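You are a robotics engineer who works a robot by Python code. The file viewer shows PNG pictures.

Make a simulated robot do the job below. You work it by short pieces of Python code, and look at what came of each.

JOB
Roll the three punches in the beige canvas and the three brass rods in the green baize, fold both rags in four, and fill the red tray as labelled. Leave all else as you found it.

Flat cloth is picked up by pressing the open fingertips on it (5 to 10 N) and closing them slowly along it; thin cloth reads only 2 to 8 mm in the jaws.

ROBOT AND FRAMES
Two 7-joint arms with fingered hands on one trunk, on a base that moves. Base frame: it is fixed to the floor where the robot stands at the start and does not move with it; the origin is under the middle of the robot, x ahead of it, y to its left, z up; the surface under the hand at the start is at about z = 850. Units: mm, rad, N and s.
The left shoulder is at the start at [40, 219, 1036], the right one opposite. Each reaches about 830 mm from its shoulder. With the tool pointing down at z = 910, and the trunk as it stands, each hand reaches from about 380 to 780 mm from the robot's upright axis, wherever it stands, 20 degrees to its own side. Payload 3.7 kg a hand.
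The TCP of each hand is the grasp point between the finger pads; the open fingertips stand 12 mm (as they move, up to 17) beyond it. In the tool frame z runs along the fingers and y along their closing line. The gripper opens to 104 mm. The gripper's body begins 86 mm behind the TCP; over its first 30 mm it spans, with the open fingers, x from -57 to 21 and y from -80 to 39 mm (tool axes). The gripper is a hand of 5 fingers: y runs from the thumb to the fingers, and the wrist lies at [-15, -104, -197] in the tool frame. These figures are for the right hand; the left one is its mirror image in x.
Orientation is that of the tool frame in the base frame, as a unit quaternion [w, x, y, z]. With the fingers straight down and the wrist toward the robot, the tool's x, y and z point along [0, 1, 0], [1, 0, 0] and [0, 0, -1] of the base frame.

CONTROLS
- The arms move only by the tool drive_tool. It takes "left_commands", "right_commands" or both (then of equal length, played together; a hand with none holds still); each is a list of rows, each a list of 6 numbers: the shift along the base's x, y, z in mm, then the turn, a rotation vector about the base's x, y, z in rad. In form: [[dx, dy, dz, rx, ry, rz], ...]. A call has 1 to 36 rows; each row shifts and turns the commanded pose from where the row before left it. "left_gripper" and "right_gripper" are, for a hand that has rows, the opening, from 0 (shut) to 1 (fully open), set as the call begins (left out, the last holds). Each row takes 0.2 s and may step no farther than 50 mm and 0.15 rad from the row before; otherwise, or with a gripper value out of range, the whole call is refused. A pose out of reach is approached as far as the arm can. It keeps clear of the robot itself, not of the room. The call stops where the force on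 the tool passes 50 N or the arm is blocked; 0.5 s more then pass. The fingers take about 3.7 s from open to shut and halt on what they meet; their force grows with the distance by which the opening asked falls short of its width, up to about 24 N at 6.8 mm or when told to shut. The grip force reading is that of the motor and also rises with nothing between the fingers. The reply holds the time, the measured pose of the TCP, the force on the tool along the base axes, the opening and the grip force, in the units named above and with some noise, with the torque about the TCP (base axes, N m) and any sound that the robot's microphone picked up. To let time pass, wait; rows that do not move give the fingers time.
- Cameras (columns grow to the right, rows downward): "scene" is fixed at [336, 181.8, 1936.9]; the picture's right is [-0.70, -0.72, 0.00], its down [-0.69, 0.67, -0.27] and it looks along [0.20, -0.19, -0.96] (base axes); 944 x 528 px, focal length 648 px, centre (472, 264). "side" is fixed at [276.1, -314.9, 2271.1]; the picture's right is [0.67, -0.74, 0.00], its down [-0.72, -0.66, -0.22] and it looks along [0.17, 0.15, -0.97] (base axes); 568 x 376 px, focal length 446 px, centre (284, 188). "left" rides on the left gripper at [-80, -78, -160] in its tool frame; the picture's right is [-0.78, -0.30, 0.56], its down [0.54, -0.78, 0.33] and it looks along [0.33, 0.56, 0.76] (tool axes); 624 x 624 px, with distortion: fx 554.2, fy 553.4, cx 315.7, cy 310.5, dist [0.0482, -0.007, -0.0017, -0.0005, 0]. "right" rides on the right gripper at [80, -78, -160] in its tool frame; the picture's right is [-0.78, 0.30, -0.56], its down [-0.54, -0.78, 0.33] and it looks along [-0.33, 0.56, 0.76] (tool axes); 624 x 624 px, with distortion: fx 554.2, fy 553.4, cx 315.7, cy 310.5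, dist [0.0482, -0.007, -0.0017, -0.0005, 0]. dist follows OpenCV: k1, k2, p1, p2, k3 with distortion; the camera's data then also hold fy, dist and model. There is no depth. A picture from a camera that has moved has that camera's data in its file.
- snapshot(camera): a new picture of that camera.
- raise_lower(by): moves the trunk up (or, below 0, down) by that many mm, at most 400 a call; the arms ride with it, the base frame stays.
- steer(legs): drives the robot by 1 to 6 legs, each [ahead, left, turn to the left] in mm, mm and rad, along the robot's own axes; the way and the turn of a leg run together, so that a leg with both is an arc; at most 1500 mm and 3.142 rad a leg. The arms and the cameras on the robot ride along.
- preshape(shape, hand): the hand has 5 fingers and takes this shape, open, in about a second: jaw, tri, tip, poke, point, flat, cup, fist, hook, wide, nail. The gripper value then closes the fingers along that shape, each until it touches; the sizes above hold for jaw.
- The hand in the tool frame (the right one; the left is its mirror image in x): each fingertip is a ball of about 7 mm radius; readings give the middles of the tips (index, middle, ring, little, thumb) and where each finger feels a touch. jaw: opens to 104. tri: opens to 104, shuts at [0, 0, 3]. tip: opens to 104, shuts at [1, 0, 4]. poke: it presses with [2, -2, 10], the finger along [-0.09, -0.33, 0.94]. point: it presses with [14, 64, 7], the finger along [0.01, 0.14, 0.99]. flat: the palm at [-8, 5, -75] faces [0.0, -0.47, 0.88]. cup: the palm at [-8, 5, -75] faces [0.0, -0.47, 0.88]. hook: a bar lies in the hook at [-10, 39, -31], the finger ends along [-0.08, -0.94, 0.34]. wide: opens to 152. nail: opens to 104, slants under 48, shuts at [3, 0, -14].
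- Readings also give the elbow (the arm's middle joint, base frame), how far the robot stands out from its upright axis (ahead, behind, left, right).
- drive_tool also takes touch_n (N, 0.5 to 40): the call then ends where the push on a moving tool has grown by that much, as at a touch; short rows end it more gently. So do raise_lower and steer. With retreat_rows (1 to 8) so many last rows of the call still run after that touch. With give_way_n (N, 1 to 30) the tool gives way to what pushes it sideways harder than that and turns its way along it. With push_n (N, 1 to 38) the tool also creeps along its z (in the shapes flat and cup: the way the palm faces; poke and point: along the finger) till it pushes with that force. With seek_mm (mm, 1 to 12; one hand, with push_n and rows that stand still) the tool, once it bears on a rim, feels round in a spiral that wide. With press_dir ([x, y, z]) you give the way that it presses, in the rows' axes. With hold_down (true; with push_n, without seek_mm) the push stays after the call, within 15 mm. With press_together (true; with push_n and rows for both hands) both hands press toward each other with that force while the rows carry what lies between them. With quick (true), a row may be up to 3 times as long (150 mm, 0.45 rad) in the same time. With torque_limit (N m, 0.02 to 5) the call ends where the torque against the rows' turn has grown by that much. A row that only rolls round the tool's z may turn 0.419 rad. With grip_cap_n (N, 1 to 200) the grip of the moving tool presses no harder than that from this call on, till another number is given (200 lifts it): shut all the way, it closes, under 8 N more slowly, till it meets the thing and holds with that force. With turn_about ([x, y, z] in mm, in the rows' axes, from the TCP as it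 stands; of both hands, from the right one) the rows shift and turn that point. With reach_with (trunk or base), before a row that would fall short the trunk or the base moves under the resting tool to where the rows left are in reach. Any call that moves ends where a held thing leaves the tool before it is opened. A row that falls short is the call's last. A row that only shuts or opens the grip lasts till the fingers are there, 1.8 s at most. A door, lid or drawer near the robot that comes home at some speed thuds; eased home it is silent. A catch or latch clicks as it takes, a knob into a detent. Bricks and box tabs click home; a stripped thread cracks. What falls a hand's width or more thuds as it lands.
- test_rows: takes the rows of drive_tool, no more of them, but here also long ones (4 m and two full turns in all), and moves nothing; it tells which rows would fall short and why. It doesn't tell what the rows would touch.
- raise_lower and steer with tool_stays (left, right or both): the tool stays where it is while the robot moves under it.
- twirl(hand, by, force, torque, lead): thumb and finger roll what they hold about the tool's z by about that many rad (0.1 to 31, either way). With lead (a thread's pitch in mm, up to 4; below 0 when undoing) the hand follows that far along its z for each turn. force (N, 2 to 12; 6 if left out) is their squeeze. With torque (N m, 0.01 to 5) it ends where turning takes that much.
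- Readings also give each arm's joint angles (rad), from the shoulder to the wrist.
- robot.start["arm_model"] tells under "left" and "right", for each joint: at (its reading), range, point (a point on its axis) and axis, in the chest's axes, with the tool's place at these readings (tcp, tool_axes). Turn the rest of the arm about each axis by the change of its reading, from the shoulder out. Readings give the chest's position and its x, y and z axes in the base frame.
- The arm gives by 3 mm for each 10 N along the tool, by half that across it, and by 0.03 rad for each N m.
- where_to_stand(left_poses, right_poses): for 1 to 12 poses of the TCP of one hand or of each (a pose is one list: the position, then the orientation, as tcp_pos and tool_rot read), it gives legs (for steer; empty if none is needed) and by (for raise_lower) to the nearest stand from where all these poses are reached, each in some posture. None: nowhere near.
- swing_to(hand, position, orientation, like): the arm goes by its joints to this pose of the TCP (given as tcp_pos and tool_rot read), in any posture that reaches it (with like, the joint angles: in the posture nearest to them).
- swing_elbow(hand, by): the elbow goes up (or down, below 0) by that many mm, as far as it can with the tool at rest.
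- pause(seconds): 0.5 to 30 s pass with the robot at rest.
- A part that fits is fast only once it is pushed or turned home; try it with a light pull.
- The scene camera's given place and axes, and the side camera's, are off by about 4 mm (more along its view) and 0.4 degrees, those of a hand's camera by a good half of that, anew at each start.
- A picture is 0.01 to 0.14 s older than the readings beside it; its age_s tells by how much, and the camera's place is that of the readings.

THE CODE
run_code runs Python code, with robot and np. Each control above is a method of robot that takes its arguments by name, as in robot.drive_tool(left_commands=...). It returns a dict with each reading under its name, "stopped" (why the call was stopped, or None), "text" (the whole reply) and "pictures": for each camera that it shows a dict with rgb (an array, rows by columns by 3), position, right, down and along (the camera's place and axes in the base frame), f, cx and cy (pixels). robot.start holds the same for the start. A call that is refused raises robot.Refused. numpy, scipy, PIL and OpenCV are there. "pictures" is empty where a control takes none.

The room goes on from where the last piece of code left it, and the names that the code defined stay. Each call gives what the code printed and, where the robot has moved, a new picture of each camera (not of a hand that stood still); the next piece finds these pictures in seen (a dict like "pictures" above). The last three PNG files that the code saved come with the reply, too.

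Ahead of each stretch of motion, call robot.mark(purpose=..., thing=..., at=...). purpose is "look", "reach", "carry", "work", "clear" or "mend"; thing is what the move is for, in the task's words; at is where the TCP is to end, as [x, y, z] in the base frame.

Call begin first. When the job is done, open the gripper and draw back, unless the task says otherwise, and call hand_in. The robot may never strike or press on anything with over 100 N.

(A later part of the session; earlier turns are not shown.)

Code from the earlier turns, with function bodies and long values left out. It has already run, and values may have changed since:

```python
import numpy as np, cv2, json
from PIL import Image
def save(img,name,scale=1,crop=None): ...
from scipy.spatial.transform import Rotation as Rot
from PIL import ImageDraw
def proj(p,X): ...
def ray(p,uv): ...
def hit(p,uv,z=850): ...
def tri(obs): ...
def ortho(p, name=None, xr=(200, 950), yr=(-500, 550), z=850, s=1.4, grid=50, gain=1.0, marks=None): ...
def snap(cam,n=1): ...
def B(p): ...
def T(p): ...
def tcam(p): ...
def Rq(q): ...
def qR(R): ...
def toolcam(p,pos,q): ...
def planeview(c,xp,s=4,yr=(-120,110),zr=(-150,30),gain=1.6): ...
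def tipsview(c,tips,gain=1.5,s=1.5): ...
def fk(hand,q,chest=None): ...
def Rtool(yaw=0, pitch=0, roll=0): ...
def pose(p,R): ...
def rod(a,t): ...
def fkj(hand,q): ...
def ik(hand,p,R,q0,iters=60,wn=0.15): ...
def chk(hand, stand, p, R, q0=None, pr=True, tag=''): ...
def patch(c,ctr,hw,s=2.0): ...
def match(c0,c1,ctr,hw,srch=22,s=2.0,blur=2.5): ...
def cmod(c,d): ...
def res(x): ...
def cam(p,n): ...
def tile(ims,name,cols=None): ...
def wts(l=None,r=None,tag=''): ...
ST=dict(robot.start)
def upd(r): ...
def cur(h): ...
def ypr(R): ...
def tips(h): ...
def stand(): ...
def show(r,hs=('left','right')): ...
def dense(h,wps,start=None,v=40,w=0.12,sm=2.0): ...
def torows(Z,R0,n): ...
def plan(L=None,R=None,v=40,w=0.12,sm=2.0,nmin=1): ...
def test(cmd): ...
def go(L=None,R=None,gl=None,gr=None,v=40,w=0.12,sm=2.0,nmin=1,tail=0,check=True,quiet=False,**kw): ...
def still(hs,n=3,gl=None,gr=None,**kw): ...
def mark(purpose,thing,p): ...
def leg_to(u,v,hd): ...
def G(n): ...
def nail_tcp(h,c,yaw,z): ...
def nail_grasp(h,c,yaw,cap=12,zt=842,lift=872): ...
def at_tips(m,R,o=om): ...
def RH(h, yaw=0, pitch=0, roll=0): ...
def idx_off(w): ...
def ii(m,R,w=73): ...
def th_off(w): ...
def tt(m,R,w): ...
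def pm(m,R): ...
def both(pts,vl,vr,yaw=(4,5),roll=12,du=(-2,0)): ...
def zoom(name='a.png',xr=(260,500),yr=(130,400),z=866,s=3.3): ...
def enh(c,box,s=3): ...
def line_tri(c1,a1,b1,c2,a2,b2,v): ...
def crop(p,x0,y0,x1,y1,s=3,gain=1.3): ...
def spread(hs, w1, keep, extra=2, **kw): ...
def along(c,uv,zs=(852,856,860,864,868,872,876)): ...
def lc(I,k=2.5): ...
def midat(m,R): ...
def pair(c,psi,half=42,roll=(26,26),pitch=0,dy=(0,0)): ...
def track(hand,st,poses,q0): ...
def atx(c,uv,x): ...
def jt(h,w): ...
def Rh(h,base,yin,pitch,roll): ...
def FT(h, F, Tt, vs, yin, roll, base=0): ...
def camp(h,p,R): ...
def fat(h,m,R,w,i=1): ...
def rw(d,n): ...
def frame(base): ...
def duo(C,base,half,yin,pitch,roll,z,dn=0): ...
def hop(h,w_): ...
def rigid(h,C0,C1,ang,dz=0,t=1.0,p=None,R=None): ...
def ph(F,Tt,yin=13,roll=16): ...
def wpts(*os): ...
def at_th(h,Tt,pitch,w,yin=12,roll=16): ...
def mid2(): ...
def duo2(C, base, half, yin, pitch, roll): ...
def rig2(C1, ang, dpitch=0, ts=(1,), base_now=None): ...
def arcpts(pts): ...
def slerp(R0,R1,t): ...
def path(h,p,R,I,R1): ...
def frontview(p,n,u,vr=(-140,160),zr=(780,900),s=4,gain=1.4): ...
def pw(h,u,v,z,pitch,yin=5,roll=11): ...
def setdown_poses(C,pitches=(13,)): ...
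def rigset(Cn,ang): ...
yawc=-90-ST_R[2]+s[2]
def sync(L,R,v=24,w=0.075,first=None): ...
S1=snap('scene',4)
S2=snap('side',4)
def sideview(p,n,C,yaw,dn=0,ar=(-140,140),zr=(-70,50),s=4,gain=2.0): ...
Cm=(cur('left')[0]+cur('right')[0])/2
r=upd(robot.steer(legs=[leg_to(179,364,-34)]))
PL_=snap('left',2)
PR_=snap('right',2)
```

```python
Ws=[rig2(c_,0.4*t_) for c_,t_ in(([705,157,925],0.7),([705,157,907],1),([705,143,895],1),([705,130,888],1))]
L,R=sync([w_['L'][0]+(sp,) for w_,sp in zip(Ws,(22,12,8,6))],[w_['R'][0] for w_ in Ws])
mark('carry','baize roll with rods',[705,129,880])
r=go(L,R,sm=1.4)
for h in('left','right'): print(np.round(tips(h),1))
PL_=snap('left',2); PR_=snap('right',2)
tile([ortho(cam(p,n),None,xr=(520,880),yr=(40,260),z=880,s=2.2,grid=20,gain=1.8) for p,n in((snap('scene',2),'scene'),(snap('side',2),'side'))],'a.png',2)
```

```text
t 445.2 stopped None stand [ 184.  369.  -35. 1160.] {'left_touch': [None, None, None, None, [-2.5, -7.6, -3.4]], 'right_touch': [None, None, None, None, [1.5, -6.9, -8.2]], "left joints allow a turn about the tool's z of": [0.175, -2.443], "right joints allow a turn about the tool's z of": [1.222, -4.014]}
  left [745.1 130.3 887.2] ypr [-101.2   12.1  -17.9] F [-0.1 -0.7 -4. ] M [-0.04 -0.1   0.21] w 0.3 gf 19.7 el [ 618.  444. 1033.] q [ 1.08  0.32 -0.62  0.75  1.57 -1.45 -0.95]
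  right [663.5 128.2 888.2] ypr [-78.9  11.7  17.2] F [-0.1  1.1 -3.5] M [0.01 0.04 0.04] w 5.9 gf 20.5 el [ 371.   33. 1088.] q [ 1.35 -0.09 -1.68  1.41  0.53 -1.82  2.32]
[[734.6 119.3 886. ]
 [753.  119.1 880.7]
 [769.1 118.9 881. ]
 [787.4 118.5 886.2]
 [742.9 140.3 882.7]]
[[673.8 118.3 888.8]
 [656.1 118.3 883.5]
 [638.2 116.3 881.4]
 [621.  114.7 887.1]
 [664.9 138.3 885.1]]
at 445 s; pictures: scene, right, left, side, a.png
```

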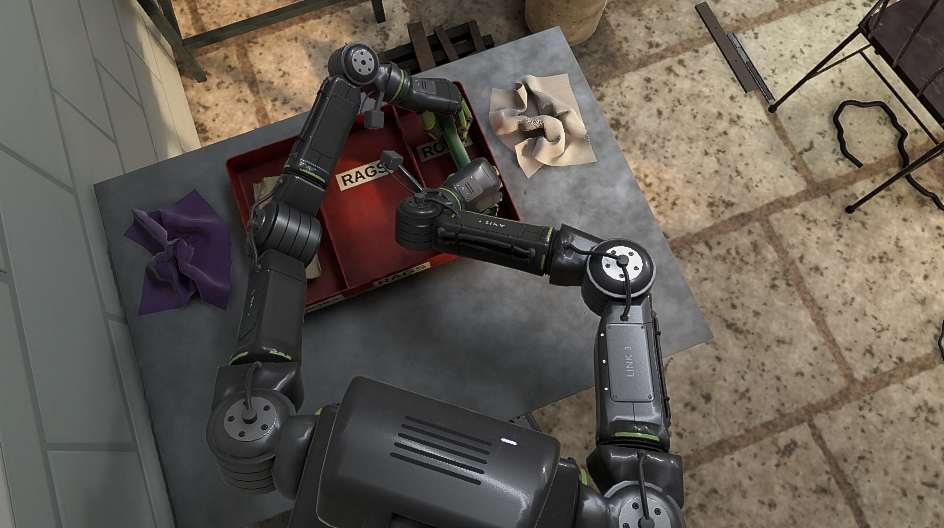

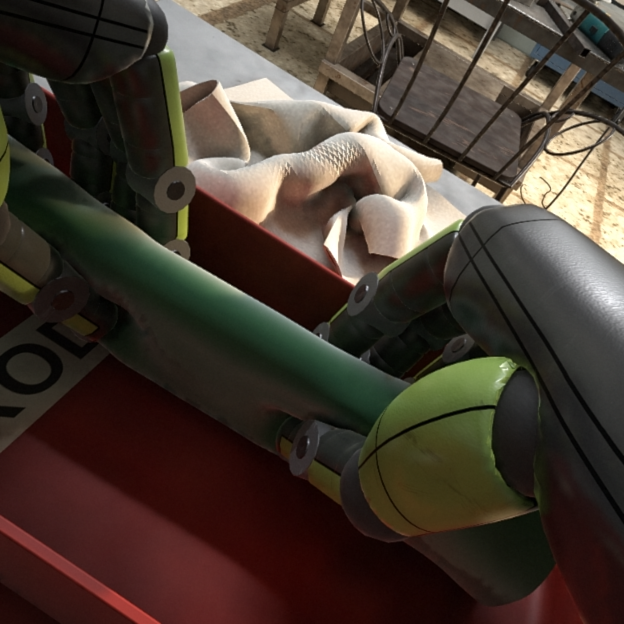

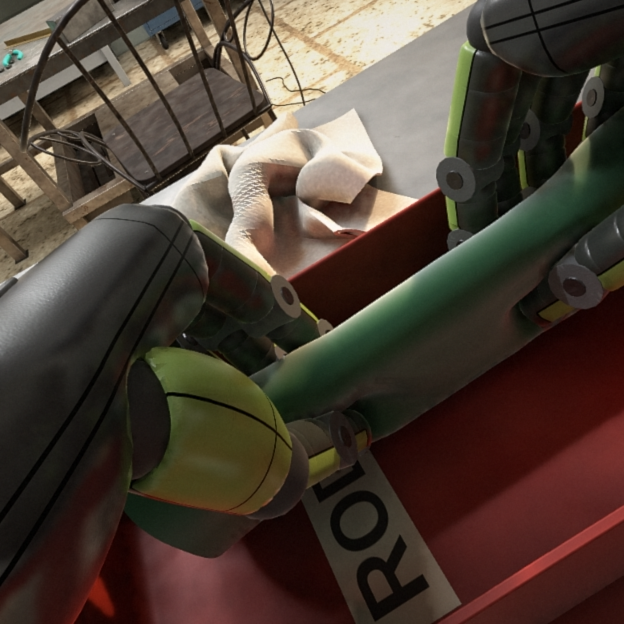

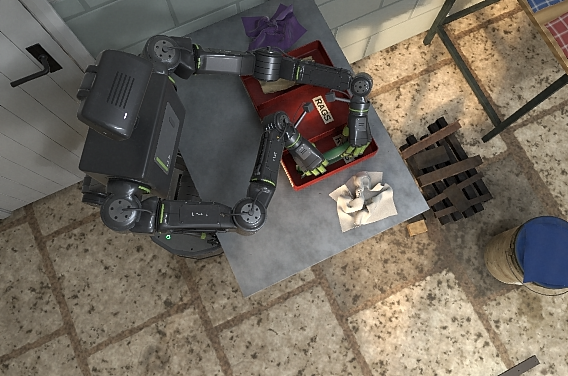

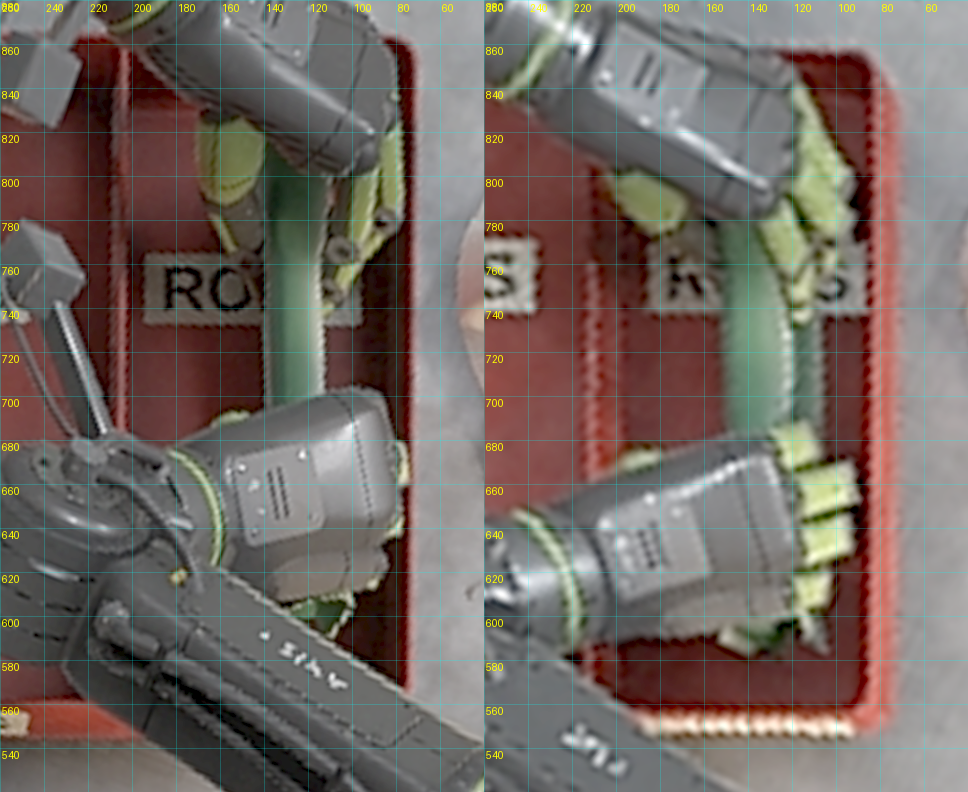

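```python
r=upd(robot.drive_tool(left_commands=rw([0,0,-13],7),right_commands=rw([0,0,-14],7),touch_n=2.5)); show(r)
for h in('left','right'): print(np.round(tips(h),1))
tile([ortho(cam(p,n),None,xr=(560,840),yr=(60,220),z=865,s=3,grid=20,gain=2) for p,n in((snap('left',2),'left'),(snap('right',2),'right'),(snap('scene',3),'scene'),(snap('side',3),'side'))],'a.png',4)
```

```text
t 447.3 stopped stopped in row 7 (right hand): the force on the tool changed by as much as was asked; the commanded pose now lies on the row's line, as far along as the tool got stand [ 184.  369.  -35. 1160.] {'left_touch': [None, None, None, None, [-2.3, -6.8, -2.9]], 'right_touch': [None, None, None, None, [2.1, -6.9, -8.8]], "left joints allow a turn about the tool's z of": [0.175, -2.443], "right joints allow a turn about the tool's z of": [1.222, -4.014], 'stopped in row 7 (right hand)': "the force on the tool changed by as much as was asked; the commanded pose now lies on the row's line, as far along as the tool got"}
  left [745.2 131.2 879.1] ypr [-101.    12.   -17.9] F [-1.9 -0.8 -2.9] M [-0.03 -0.12  0.18] w 0.3 gf 20.3 el [ 616.  444. 1030.] q [ 1.08  0.32 -0.62  0.73  1.56 -1.44 -0.97]
  right [663.1 128.8 878.9] ypr [-78.9  11.8  17.3] F [ 1.3  0.8 -1.8] M [0.06 0.01 0.1 ] w 5.9 gf 19.6 el [ 367.   34. 1074.] q [ 1.3  -0.09 -1.65  1.4   0.47 -1.82  2.3 ]
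[[734.7 120.1 877.9]
 [753.1 120.  872.6]
 [769.2 119.9 872.9]
 [787.5 119.5 878.1]
 [742.4 141.2 875.5]]
[[673.4 118.9 879.6]
 [655.6 118.8 874.2]
 [637.8 116.9 872. ]
 [620.5 115.2 877.7]
 [664.4 138.9 875.8]]
at 447 s; pictures: scene, right, left, side, a.png
```

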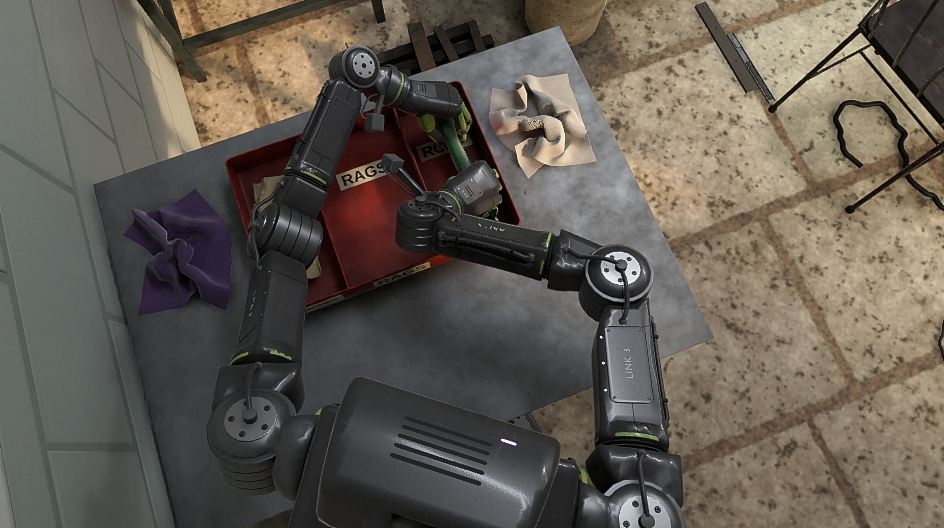

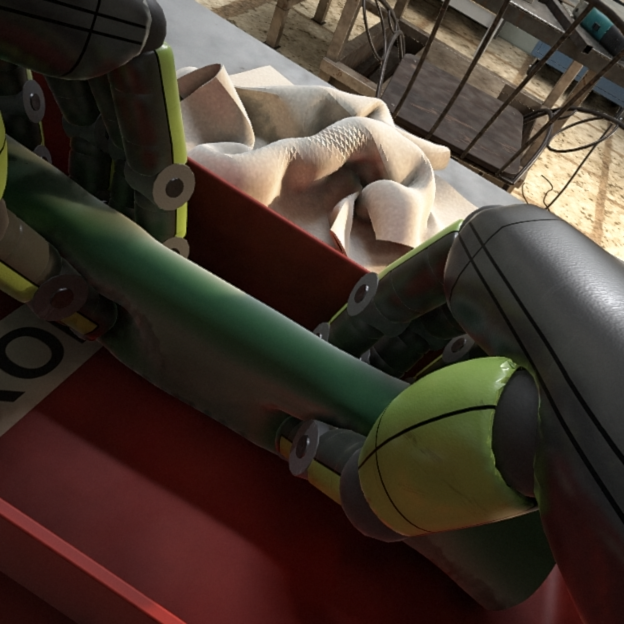

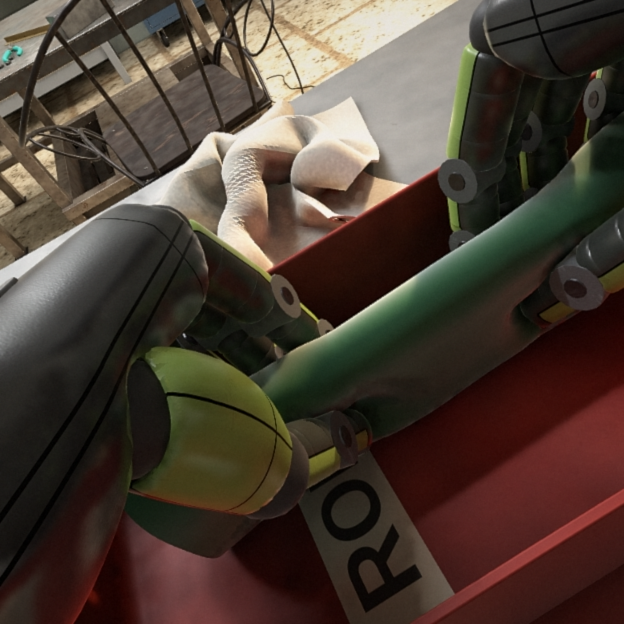

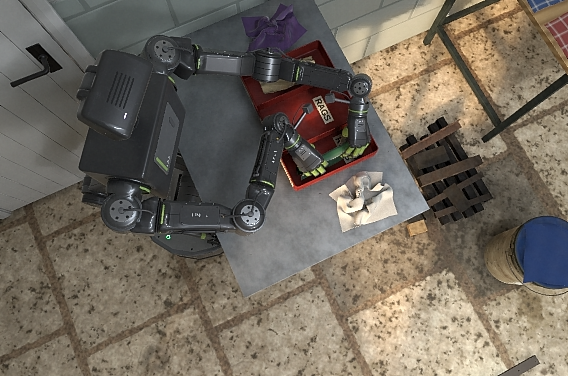

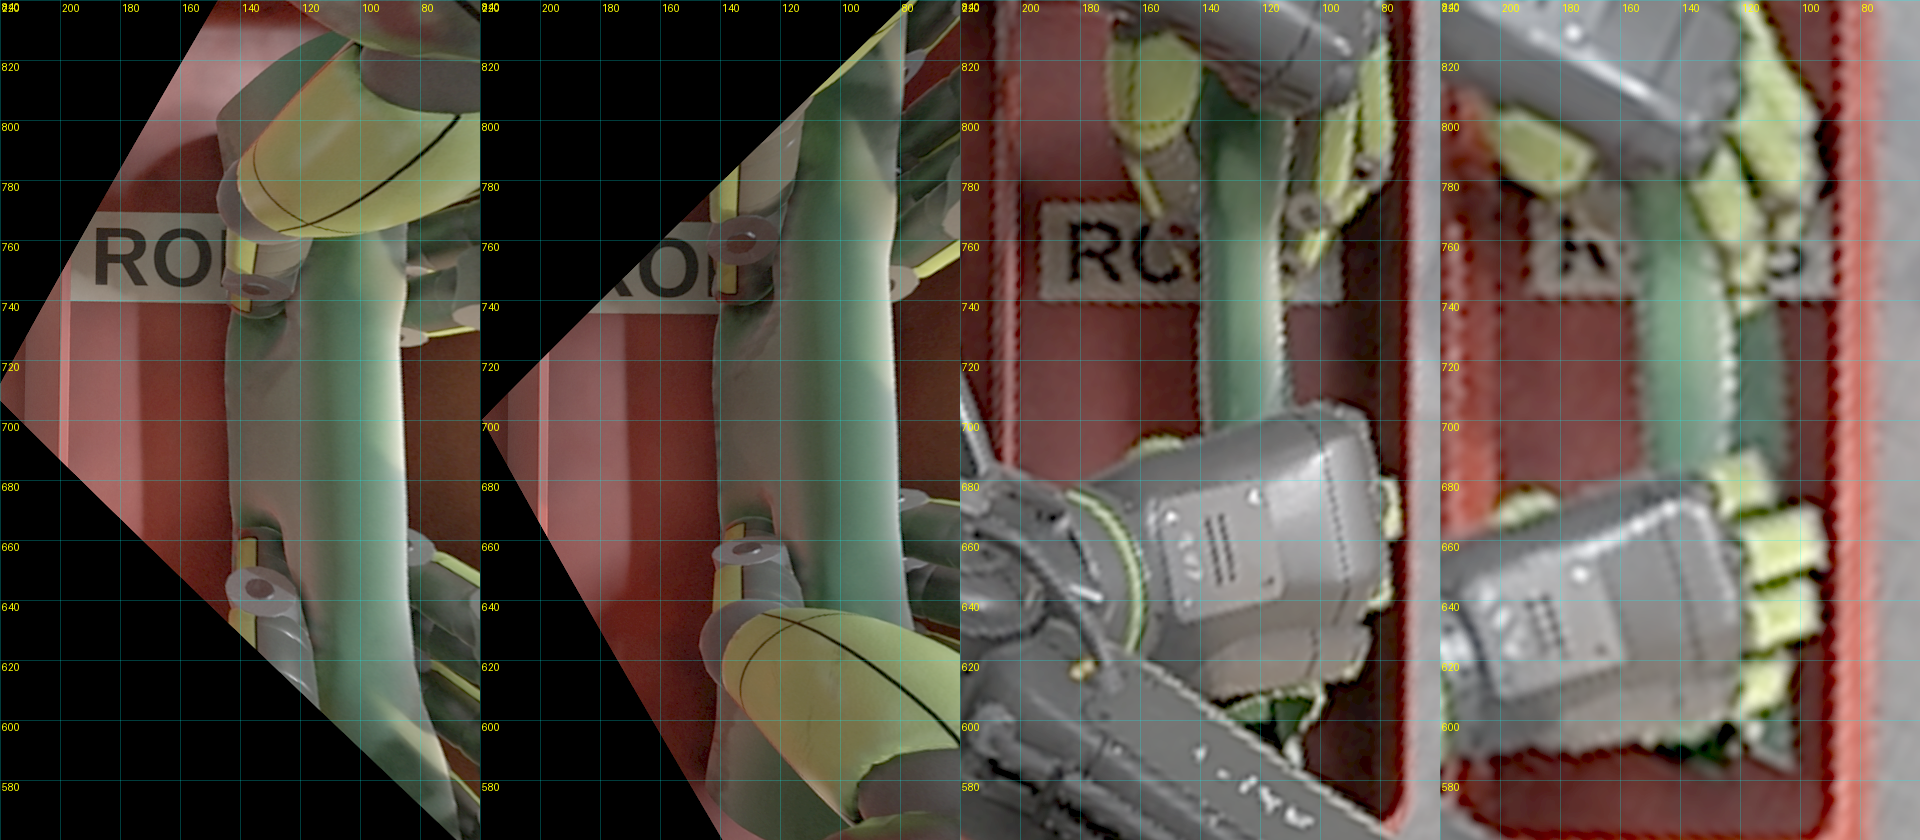

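```python
mark('clear','baize roll with rods',[704,152,880])
rows=rw([0,21,1],6)+rw([0,0,0],2)
r=upd(robot.drive_tool(left_commands=rows,right_commands=rows,left_gripper=38/104,right_gripper=40/104)); show(r)
for h in('left','right'): print(np.round(tips(h),1))
tile([ortho(cam(p,n),None,xr=(560,840),yr=(60,220),z=862,s=3,grid=20,gain=2) for p,n in((snap('left',2),'left'),(snap('right',2),'right'),(snap('scene',3),'scene'),(snap('side',3),'side'))],'a.png',4)
```

```text
t 449.3 stopped None stand [ 184.  369.  -35. 1160.] {'left_mean force': [0.14, 0.29, 1.41], 'right_mean force': [-0.48, -0.06, 0.46], "left joints allow a turn about the tool's z of": [0.175, -2.618], "right joints allow a turn about the tool's z of": [0.873, -3.84]}
  left [744.8 151.7 880.7] ypr [-101.2   12.1  -17.9] F [-0.  -0.2  2. ] M [-0.06 -0.09  0.04] w 33.9 gf 1.5 el [ 618.  463. 1021.] q [ 1.03  0.37 -0.6   0.82  1.58 -1.47 -0.95]
  right [663.1 149.3 879.9] ypr [-79.1  11.8  17.4] F [-0.4 -0.2  0.5] M [ 0.07 -0.01  0.05] w 40.9 gf 0.0 el [ 374.   50. 1071.] q [ 1.28 -0.14 -1.65  1.38  0.47 -1.85  2.31]
[[734.  130.6 884.1]
 [748.5 126.5 878.7]
 [765.4 124.9 877. ]
 [784.2 122.9 883. ]
 [747.1 173.1 874.4]]
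[[675.  125.2 883.3]
 [659.3 120.3 878.3]
 [642.7 117.2 876.7]
 [625.7 111.9 886. ]
 [658.7 175.9 871.6]]
at 449 s; pictures: scene, right, left, side, a.png
```

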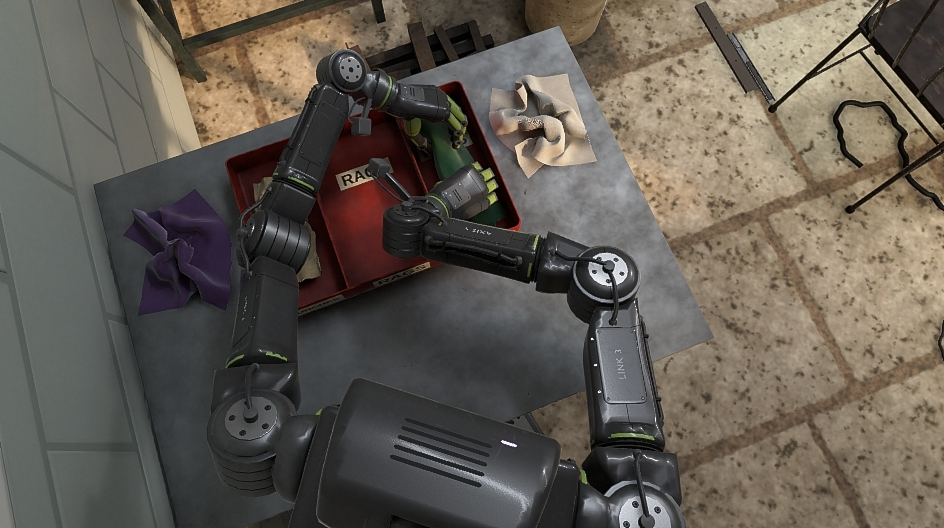

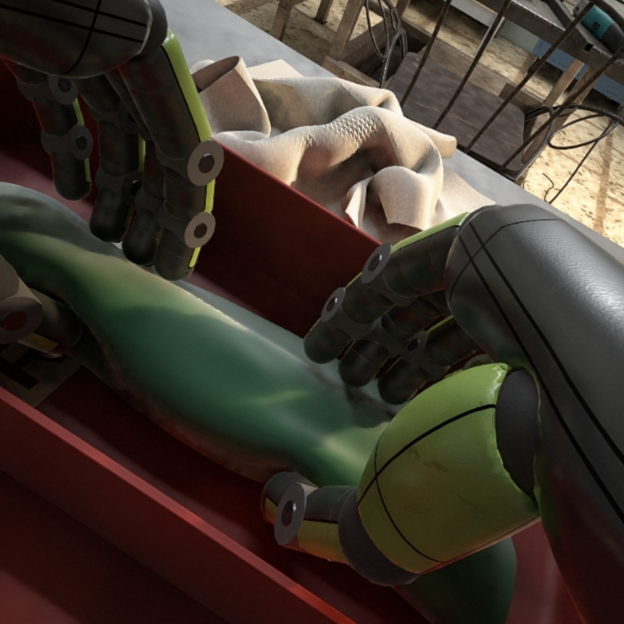

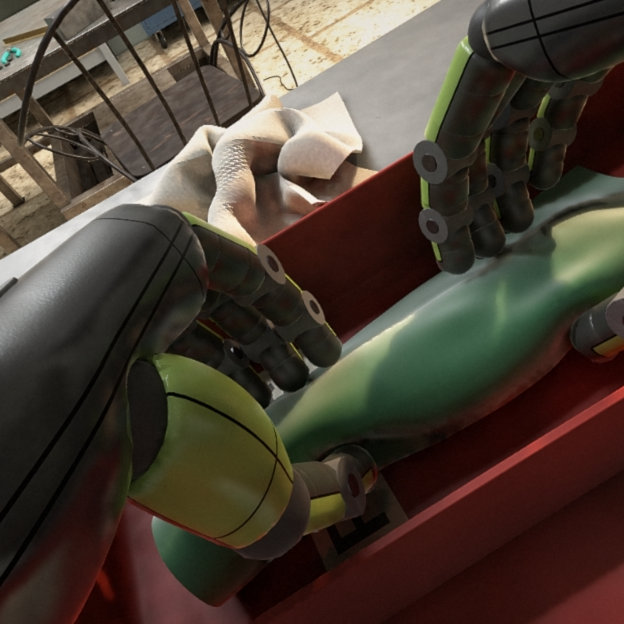

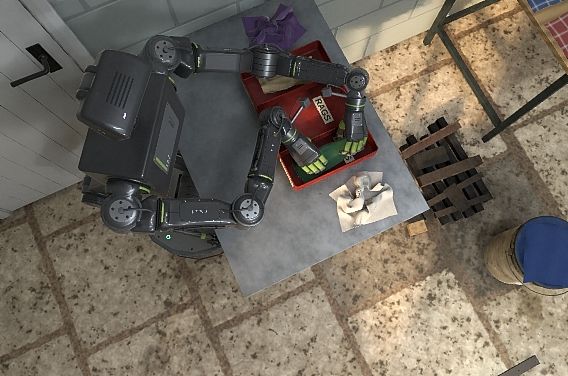

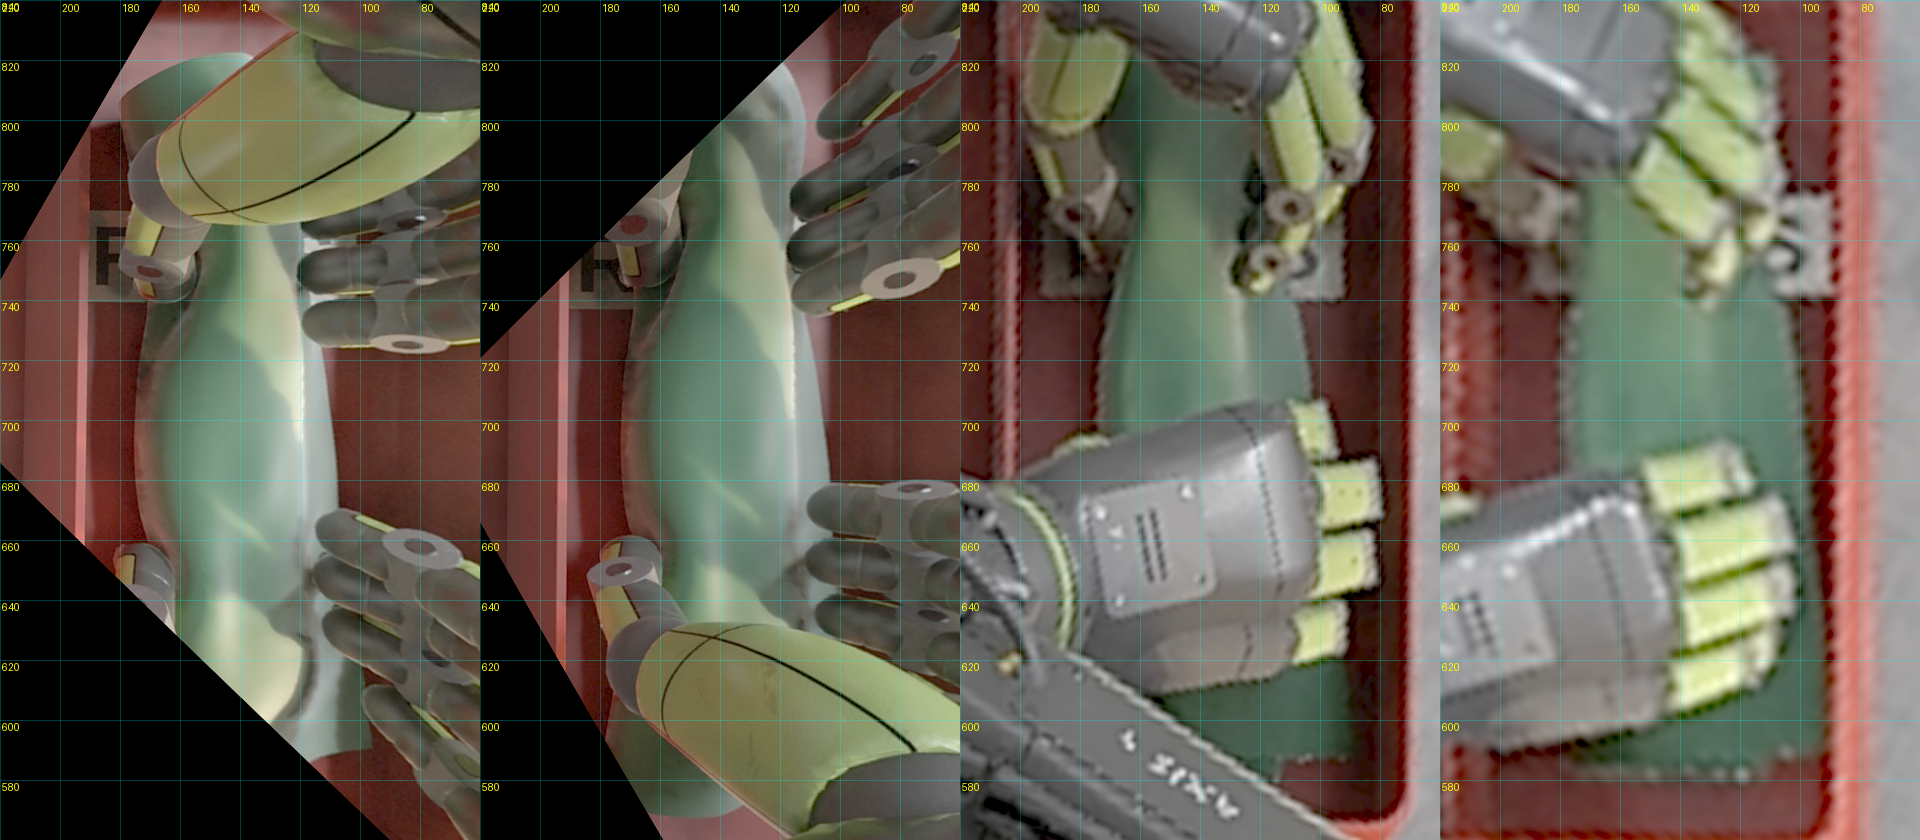

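```python
print(ST['trunk travel left (down, up)'])
S1=snap('scene',4); S2=snap('side',4)
tile([ortho(cam(S1,'scene'),None,xr=(590,880),yr=(-160,90),z=853,s=3.4,grid=20,gain=0.8),ortho(cam(S2,'side'),None,xr=(590,880),yr=(-160,90),z=853,s=3.4,grid=20,gain=0.8)],'a.png',2)
ps=robot.start['pictures']
tile([ortho(cam(ps['scene'],'scene'),None,xr=(590,880),yr=(530,780),z=853,s=3.4,grid=20,gain=1.7),ortho(cam(ps['side'],'side'),None,xr=(590,880),yr=(530,780),z=853,s=3.4,grid=20,gain=1.7)],'b.png',2)
```

```text
[-397.0, 74.0]
at 449 s; pictures: a.png, b.png
```

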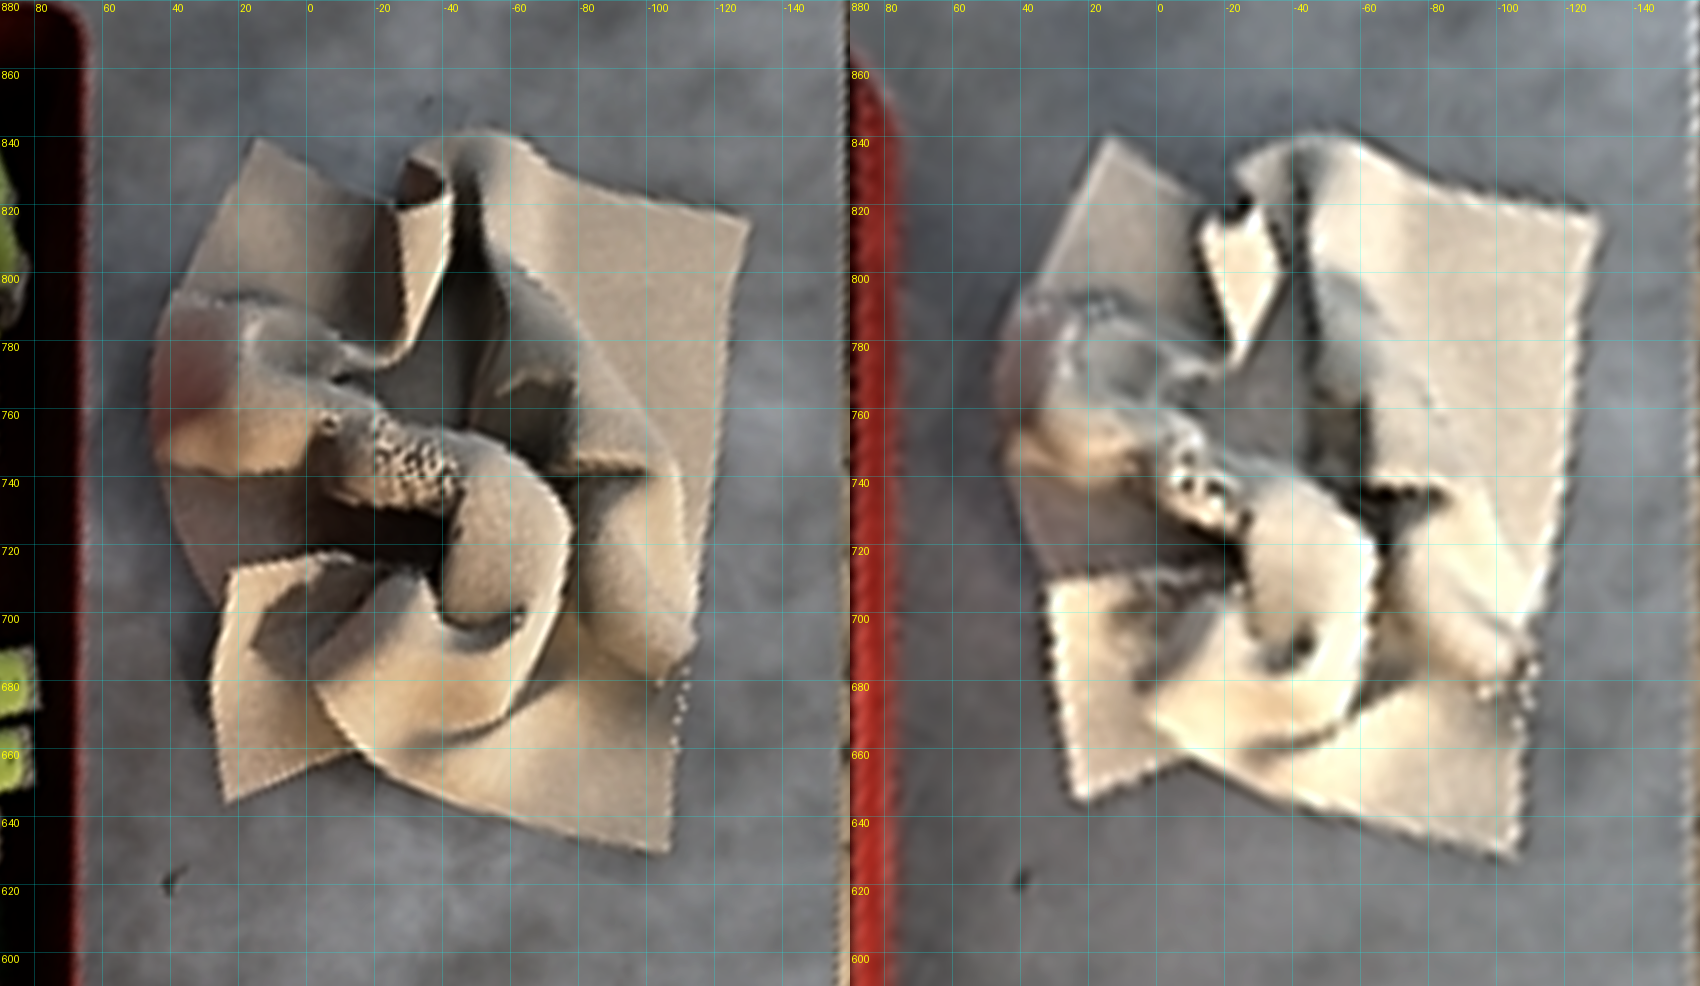

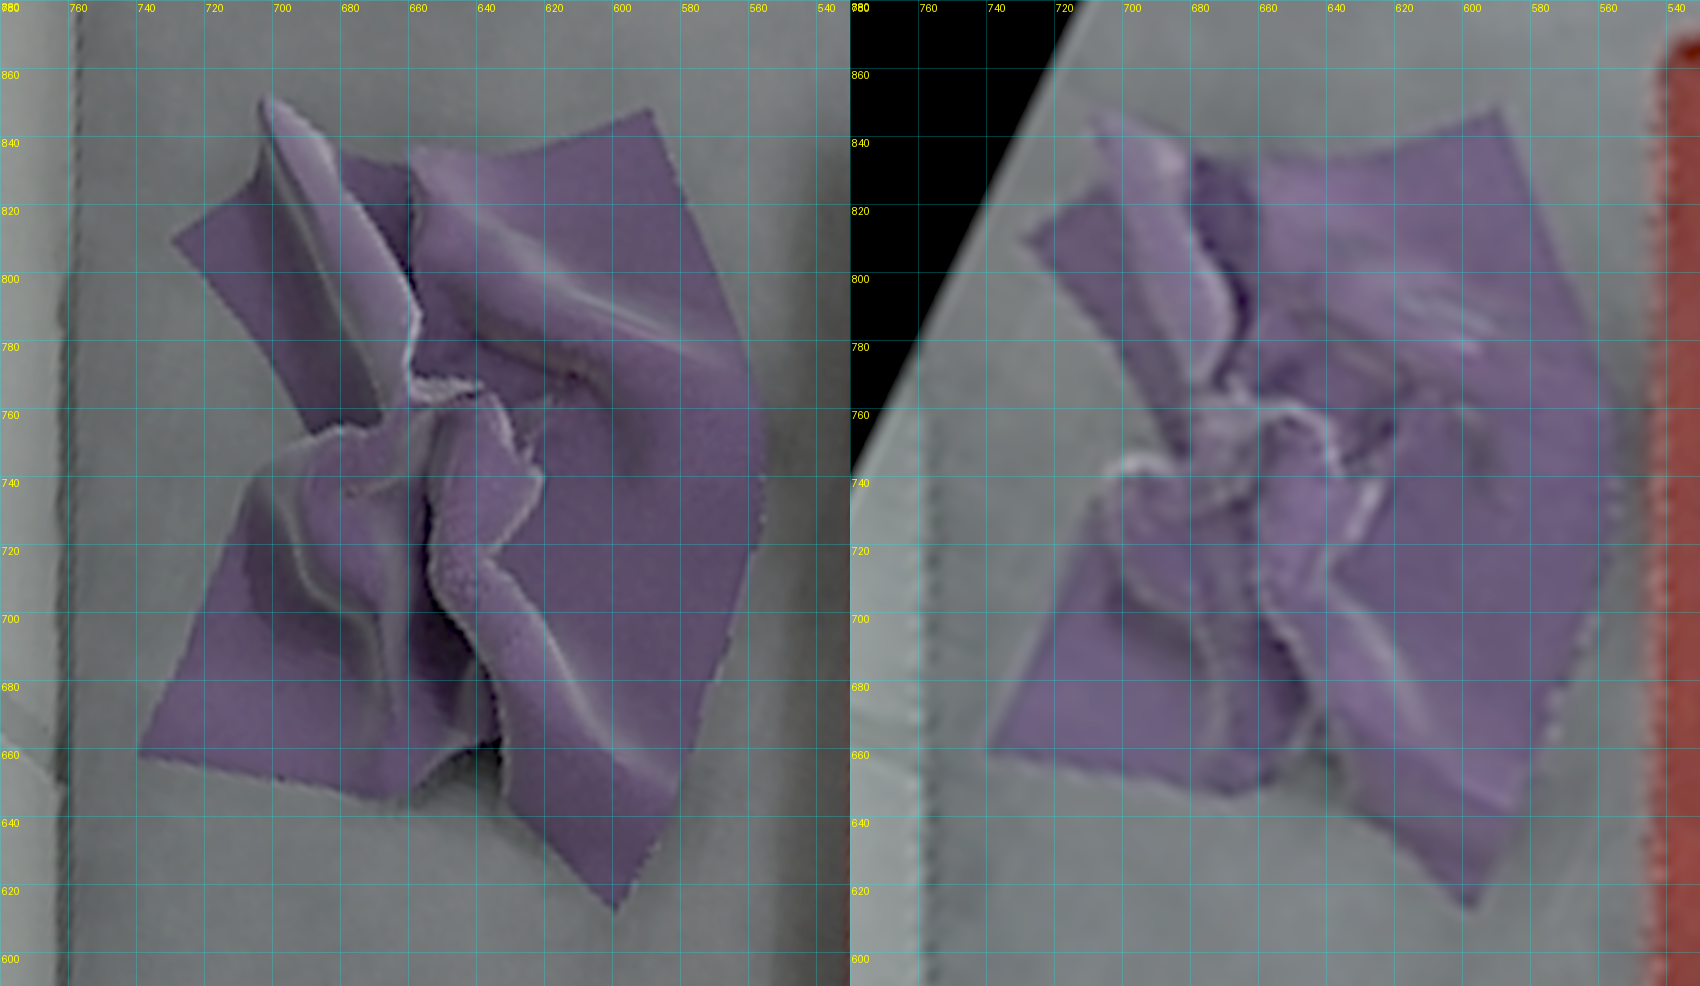

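```python
qLn=np.array(ST['left_joint angles']); qRn=np.array(ST['right_joint angles'])
PLs=[([800,20,930],Rtool(-72,0,-5)),([814,7,862],Rtool(-72,0,-5)),([800,0,990],Rtool(-55,5,-8)),([790,0,1115],Rtool(-48,12,-10))]
PRs=[([665,20,930],Rtool(-31,0,8)),([668,10,862],Rtool(-31,0,8)),([610,0,990],Rtool(-40,5,8)),([575,0,1115],Rtool(-45,12,10))]
for hd in(-25,-35,-45):
  for u,v in((184,369),(200,300),(200,250),(230,280),(150,200)):
    st=(u,v,hd,1160); a=track('left',st,PLs,qLn); b=track('right',st,PRs,np.array([0.9,0.4,-0.7,1.3,0.6,-1.4,0.7]))
    print(st[:3],'L',[(round(x[0]),round(float(x[1]),2)) for x in a],np.round(a[1][2]),'R',[(round(x[0]),round(float(x[1]),2)) for x in b],np.round(b[1][2]),'leg',round(np.hypot(u-290,v+120)))
```

```text
(184, 369, -25) L [(32, 0.04), (63, 0.04), (13, 0.21), (0, 0.31)] [ 541.  335. 1104.] R [(0, 0.52), (0, 0.7), (0, 0.45), (0, 0.43)] [ 286.  -76. 1006.] leg 500
(200, 300, -25) L [(0, 0.46), (1, 0.1), (740, 0.02), (611, 0.02)] [ 580.  292. 1107.] R [(0, 0.43), (0, 0.62), (0, 0.41), (0, 0.34)] [ 319. -140. 1017.] leg 430
(200, 250, -25) L [(0, 0.64), (0, 0.54), (0, 0.69), (0, 0.74)] [ 612.  331. 1054.] R [(0, 0.38), (0, 0.57), (0, 0.41), (0, 0.34)] [ 345. -174. 1028.] leg 381
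(230, 280, -25) L [(0, 0.59), (0, 0.51), (0, 0.64), (0, 0.68)] [ 637.  352. 1049.] R [(0, 0.38), (0, 0.58), (0, 0.32), (0, 0.23)] [ 343. -171. 1028.] leg 404
(150, 200, -25) L [(0, 0.68), (0, 0.42), (0, 0.75), (0, 0.79)] [ 569.  279. 1075.] R [(0, 0.41), (0, 0.57), (0, 0.41), (0, 0.46)] [ 341. -170. 1031.] leg 349
(184, 369, -35) L [(0, 0.42), (22, 0.02), (779, 0.02), (650, 0.02)] [ 572.  309. 1112.] R [(0, 0.58), (0, 0.67), (0, 0.49), (0, 0.48)] [ 276.  -45. 1009.] leg 500
(200, 300, -35) L [(0, 0.77), (0, 0.68), (0, 0.8), (0, 0.74)] [ 636.  351. 1045.] R [(0, 0.49), (0, 0.65), (0, 0.45), (0, 0.47)] [ 301. -110. 1015.] leg 430
(200, 250, -35) L [(0, 0.76), (0, 0.85), (0, 0.79), (0, 0.71)] [ 645.  356. 1029.] R [(0, 0.45), (0, 0.57), (0, 0.44), (0, 0.47)] [ 322. -146. 1026.] leg 381
(230, 280, -35) L [(0, 0.76), (0, 0.8), (0, 0.78), (0, 0.69)] [ 670.  371. 1026.] R [(0, 0.43), (0, 0.62), (0, 0.44), (0, 0.36)] [ 320. -143. 1020.] leg 404
(150, 200, -35) L [(0, 0.75), (0, 0.87), (0, 0.81), (0, 0.74)] [ 601.  319. 1039.] R [(0, 0.33), (0, 0.36), (0, 0.46), (0, 0.49)] [ 319. -145. 1046.] leg 349
(184, 369, -45) L [(0, 0.81), (0, 0.6), (0, 0.84), (0, 0.74)] [ 631.  347. 1059.] R [(0, 0.43), (0, 0.44), (0, 0.58), (0, 0.54)] [ 268.  -17. 1032.] leg 500
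(200, 300, -45) L [(0, 0.77), (0, 0.92), (0, 0.78), (0, 0.68)] [ 667.  369. 1027.] R [(0, 0.4), (0, 0.43), (0, 0.52), (0, 0.53)] [ 286.  -83. 1031.] leg 430
(200, 250, -45) L [(0, 0.76), (0, 0.91), (0, 0.77), (0, 0.66)] [ 670.  370. 1021.] R [(0, 0.34), (0, 0.37), (0, 0.5), (0, 0.53)] [ 303. -119. 1040.] leg 381
(230, 280, -45) L [(0, 0.75), (0, 0.91), (0, 0.74), (0, 0.64)] [ 697.  383. 1018.] R [(0, 0.45), (0, 0.49), (0, 0.49), (0, 0.49)] [ 301. -114. 1026.] leg 404
(150, 200, -45) L [(0, 0.75), (0, 0.89), (0, 0.8), (0, 0.7)] [ 623.  339. 1029.] R [(0, 0.13), (0, 0.13), (0, 0.28), (0, 0.35)] [ 299. -113. 1067.] leg 349
at 449 s; pictures: none, as the robot has not moved
```

```python
def ride(p,R,s_from,s_to):
    # pose that, held while the robot goes from s_from to s_to, becomes (p,R)
    Q=Rot.from_euler('z',s_from[2]-s_to[2],degrees=True).as_matrix()
    return (Q@(np.array(p,float)-[s_to[0],s_to[1],0])+[s_from[0],s_from[1],0],Q@R)
SW=(160,290,-42); s=stand()
eL=ride([808,10,950],Rtool(-72,0,-6),s,SW); eR=ride([660,12,950],Rtool(-31,0,8),s,SW)
print(np.round(eL[0]),np.round(eR[0]))
pl,Rl=cur('left'); pr_,Rr=cur('right')
L=[(pl+[0,-1,22],Rl,9),(pl+[4,-2,58],Rl,25),eL]; R=[(pr_+[0,-1,22],Rr,9),(pr_+[-2,-2,58],Rr,25),eR]
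L,R=sync(L,R,v=30,w=0.12)
mark('clear','baize roll with rods',(eL[0]+eR[0])/2)
r=go(L,R,gl=44/104,gr=44/104,sm=1.5)
assert not r['stopped']
mark('reach','white rag',[740,10,862])
r=upd(robot.steer(legs=[leg_to(*SW)]))
for h in('left','right'): r=upd(robot.preshape(shape='tip',hand=h))
show(r)
PL_=snap('left',2); PR_=snap('right',2)
tile([ortho(cam(p,n),None,xr=(600,880),yr=(-150,80),z=851,s=3.4,grid=20,gain=0.9) for p,n in((PL_,'left'),(PR_,'right'))],'a.png',2)
```

```text
[863. 175. 950.] [716. 158. 950.]
t 452.7 stopped None stand [ 184.  369.  -35. 1160.] {"left joints allow a turn about the tool's z of": [0.349, -1.745], "right joints allow a turn about the tool's z of": [1.047, -1.571]}
  left [863.2 176.1 949.7] ypr [-64.1  -0.3  -5.8] F [0.3 0.3 0. ] M [-0.04  0.04 -0.04] w 43.0 gf 0.1 el [ 640.  482. 1072.] q [ 1.2   0.47 -0.71  0.95  1.14 -1.28 -0.26]
  right [715.8 157.6 949.8] ypr [-23.5   0.3   8. ] F [-0.5 -0.5  0.1] M [ 0.07 -0.06  0.04] w 43.8 gf 0.1 el [ 357.   -5. 1132.] q [ 1.48  0.03 -1.49  1.32  0.92 -1.22  1.22]
t 456.2 stopped None stand [ 159.  294.  -42. 1160.] {}
  left [810.6  14.2 949.6] ypr [-71.4  -0.3  -5.9] F [0.2 0.3 0.1] M [-0.02  0.02 -0.03] w 96.9 gf 0.0 el [ 629.  345. 1072.] q [ 1.2   0.47 -0.71  0.95  1.14 -1.28 -0.26]
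  right [663.   14.8 950.1] ypr [-30.9   0.3   8.1] F [-0.4 -0.2  0.4] M [ 0.02 -0.01  0.02] w 96.9 gf 0.0 el [ 286. -101. 1132.] q [ 1.48  0.03 -1.49  1.31  0.92 -1.22  1.22]
at 457 s; pictures: scene, right, left, side, a.png
```

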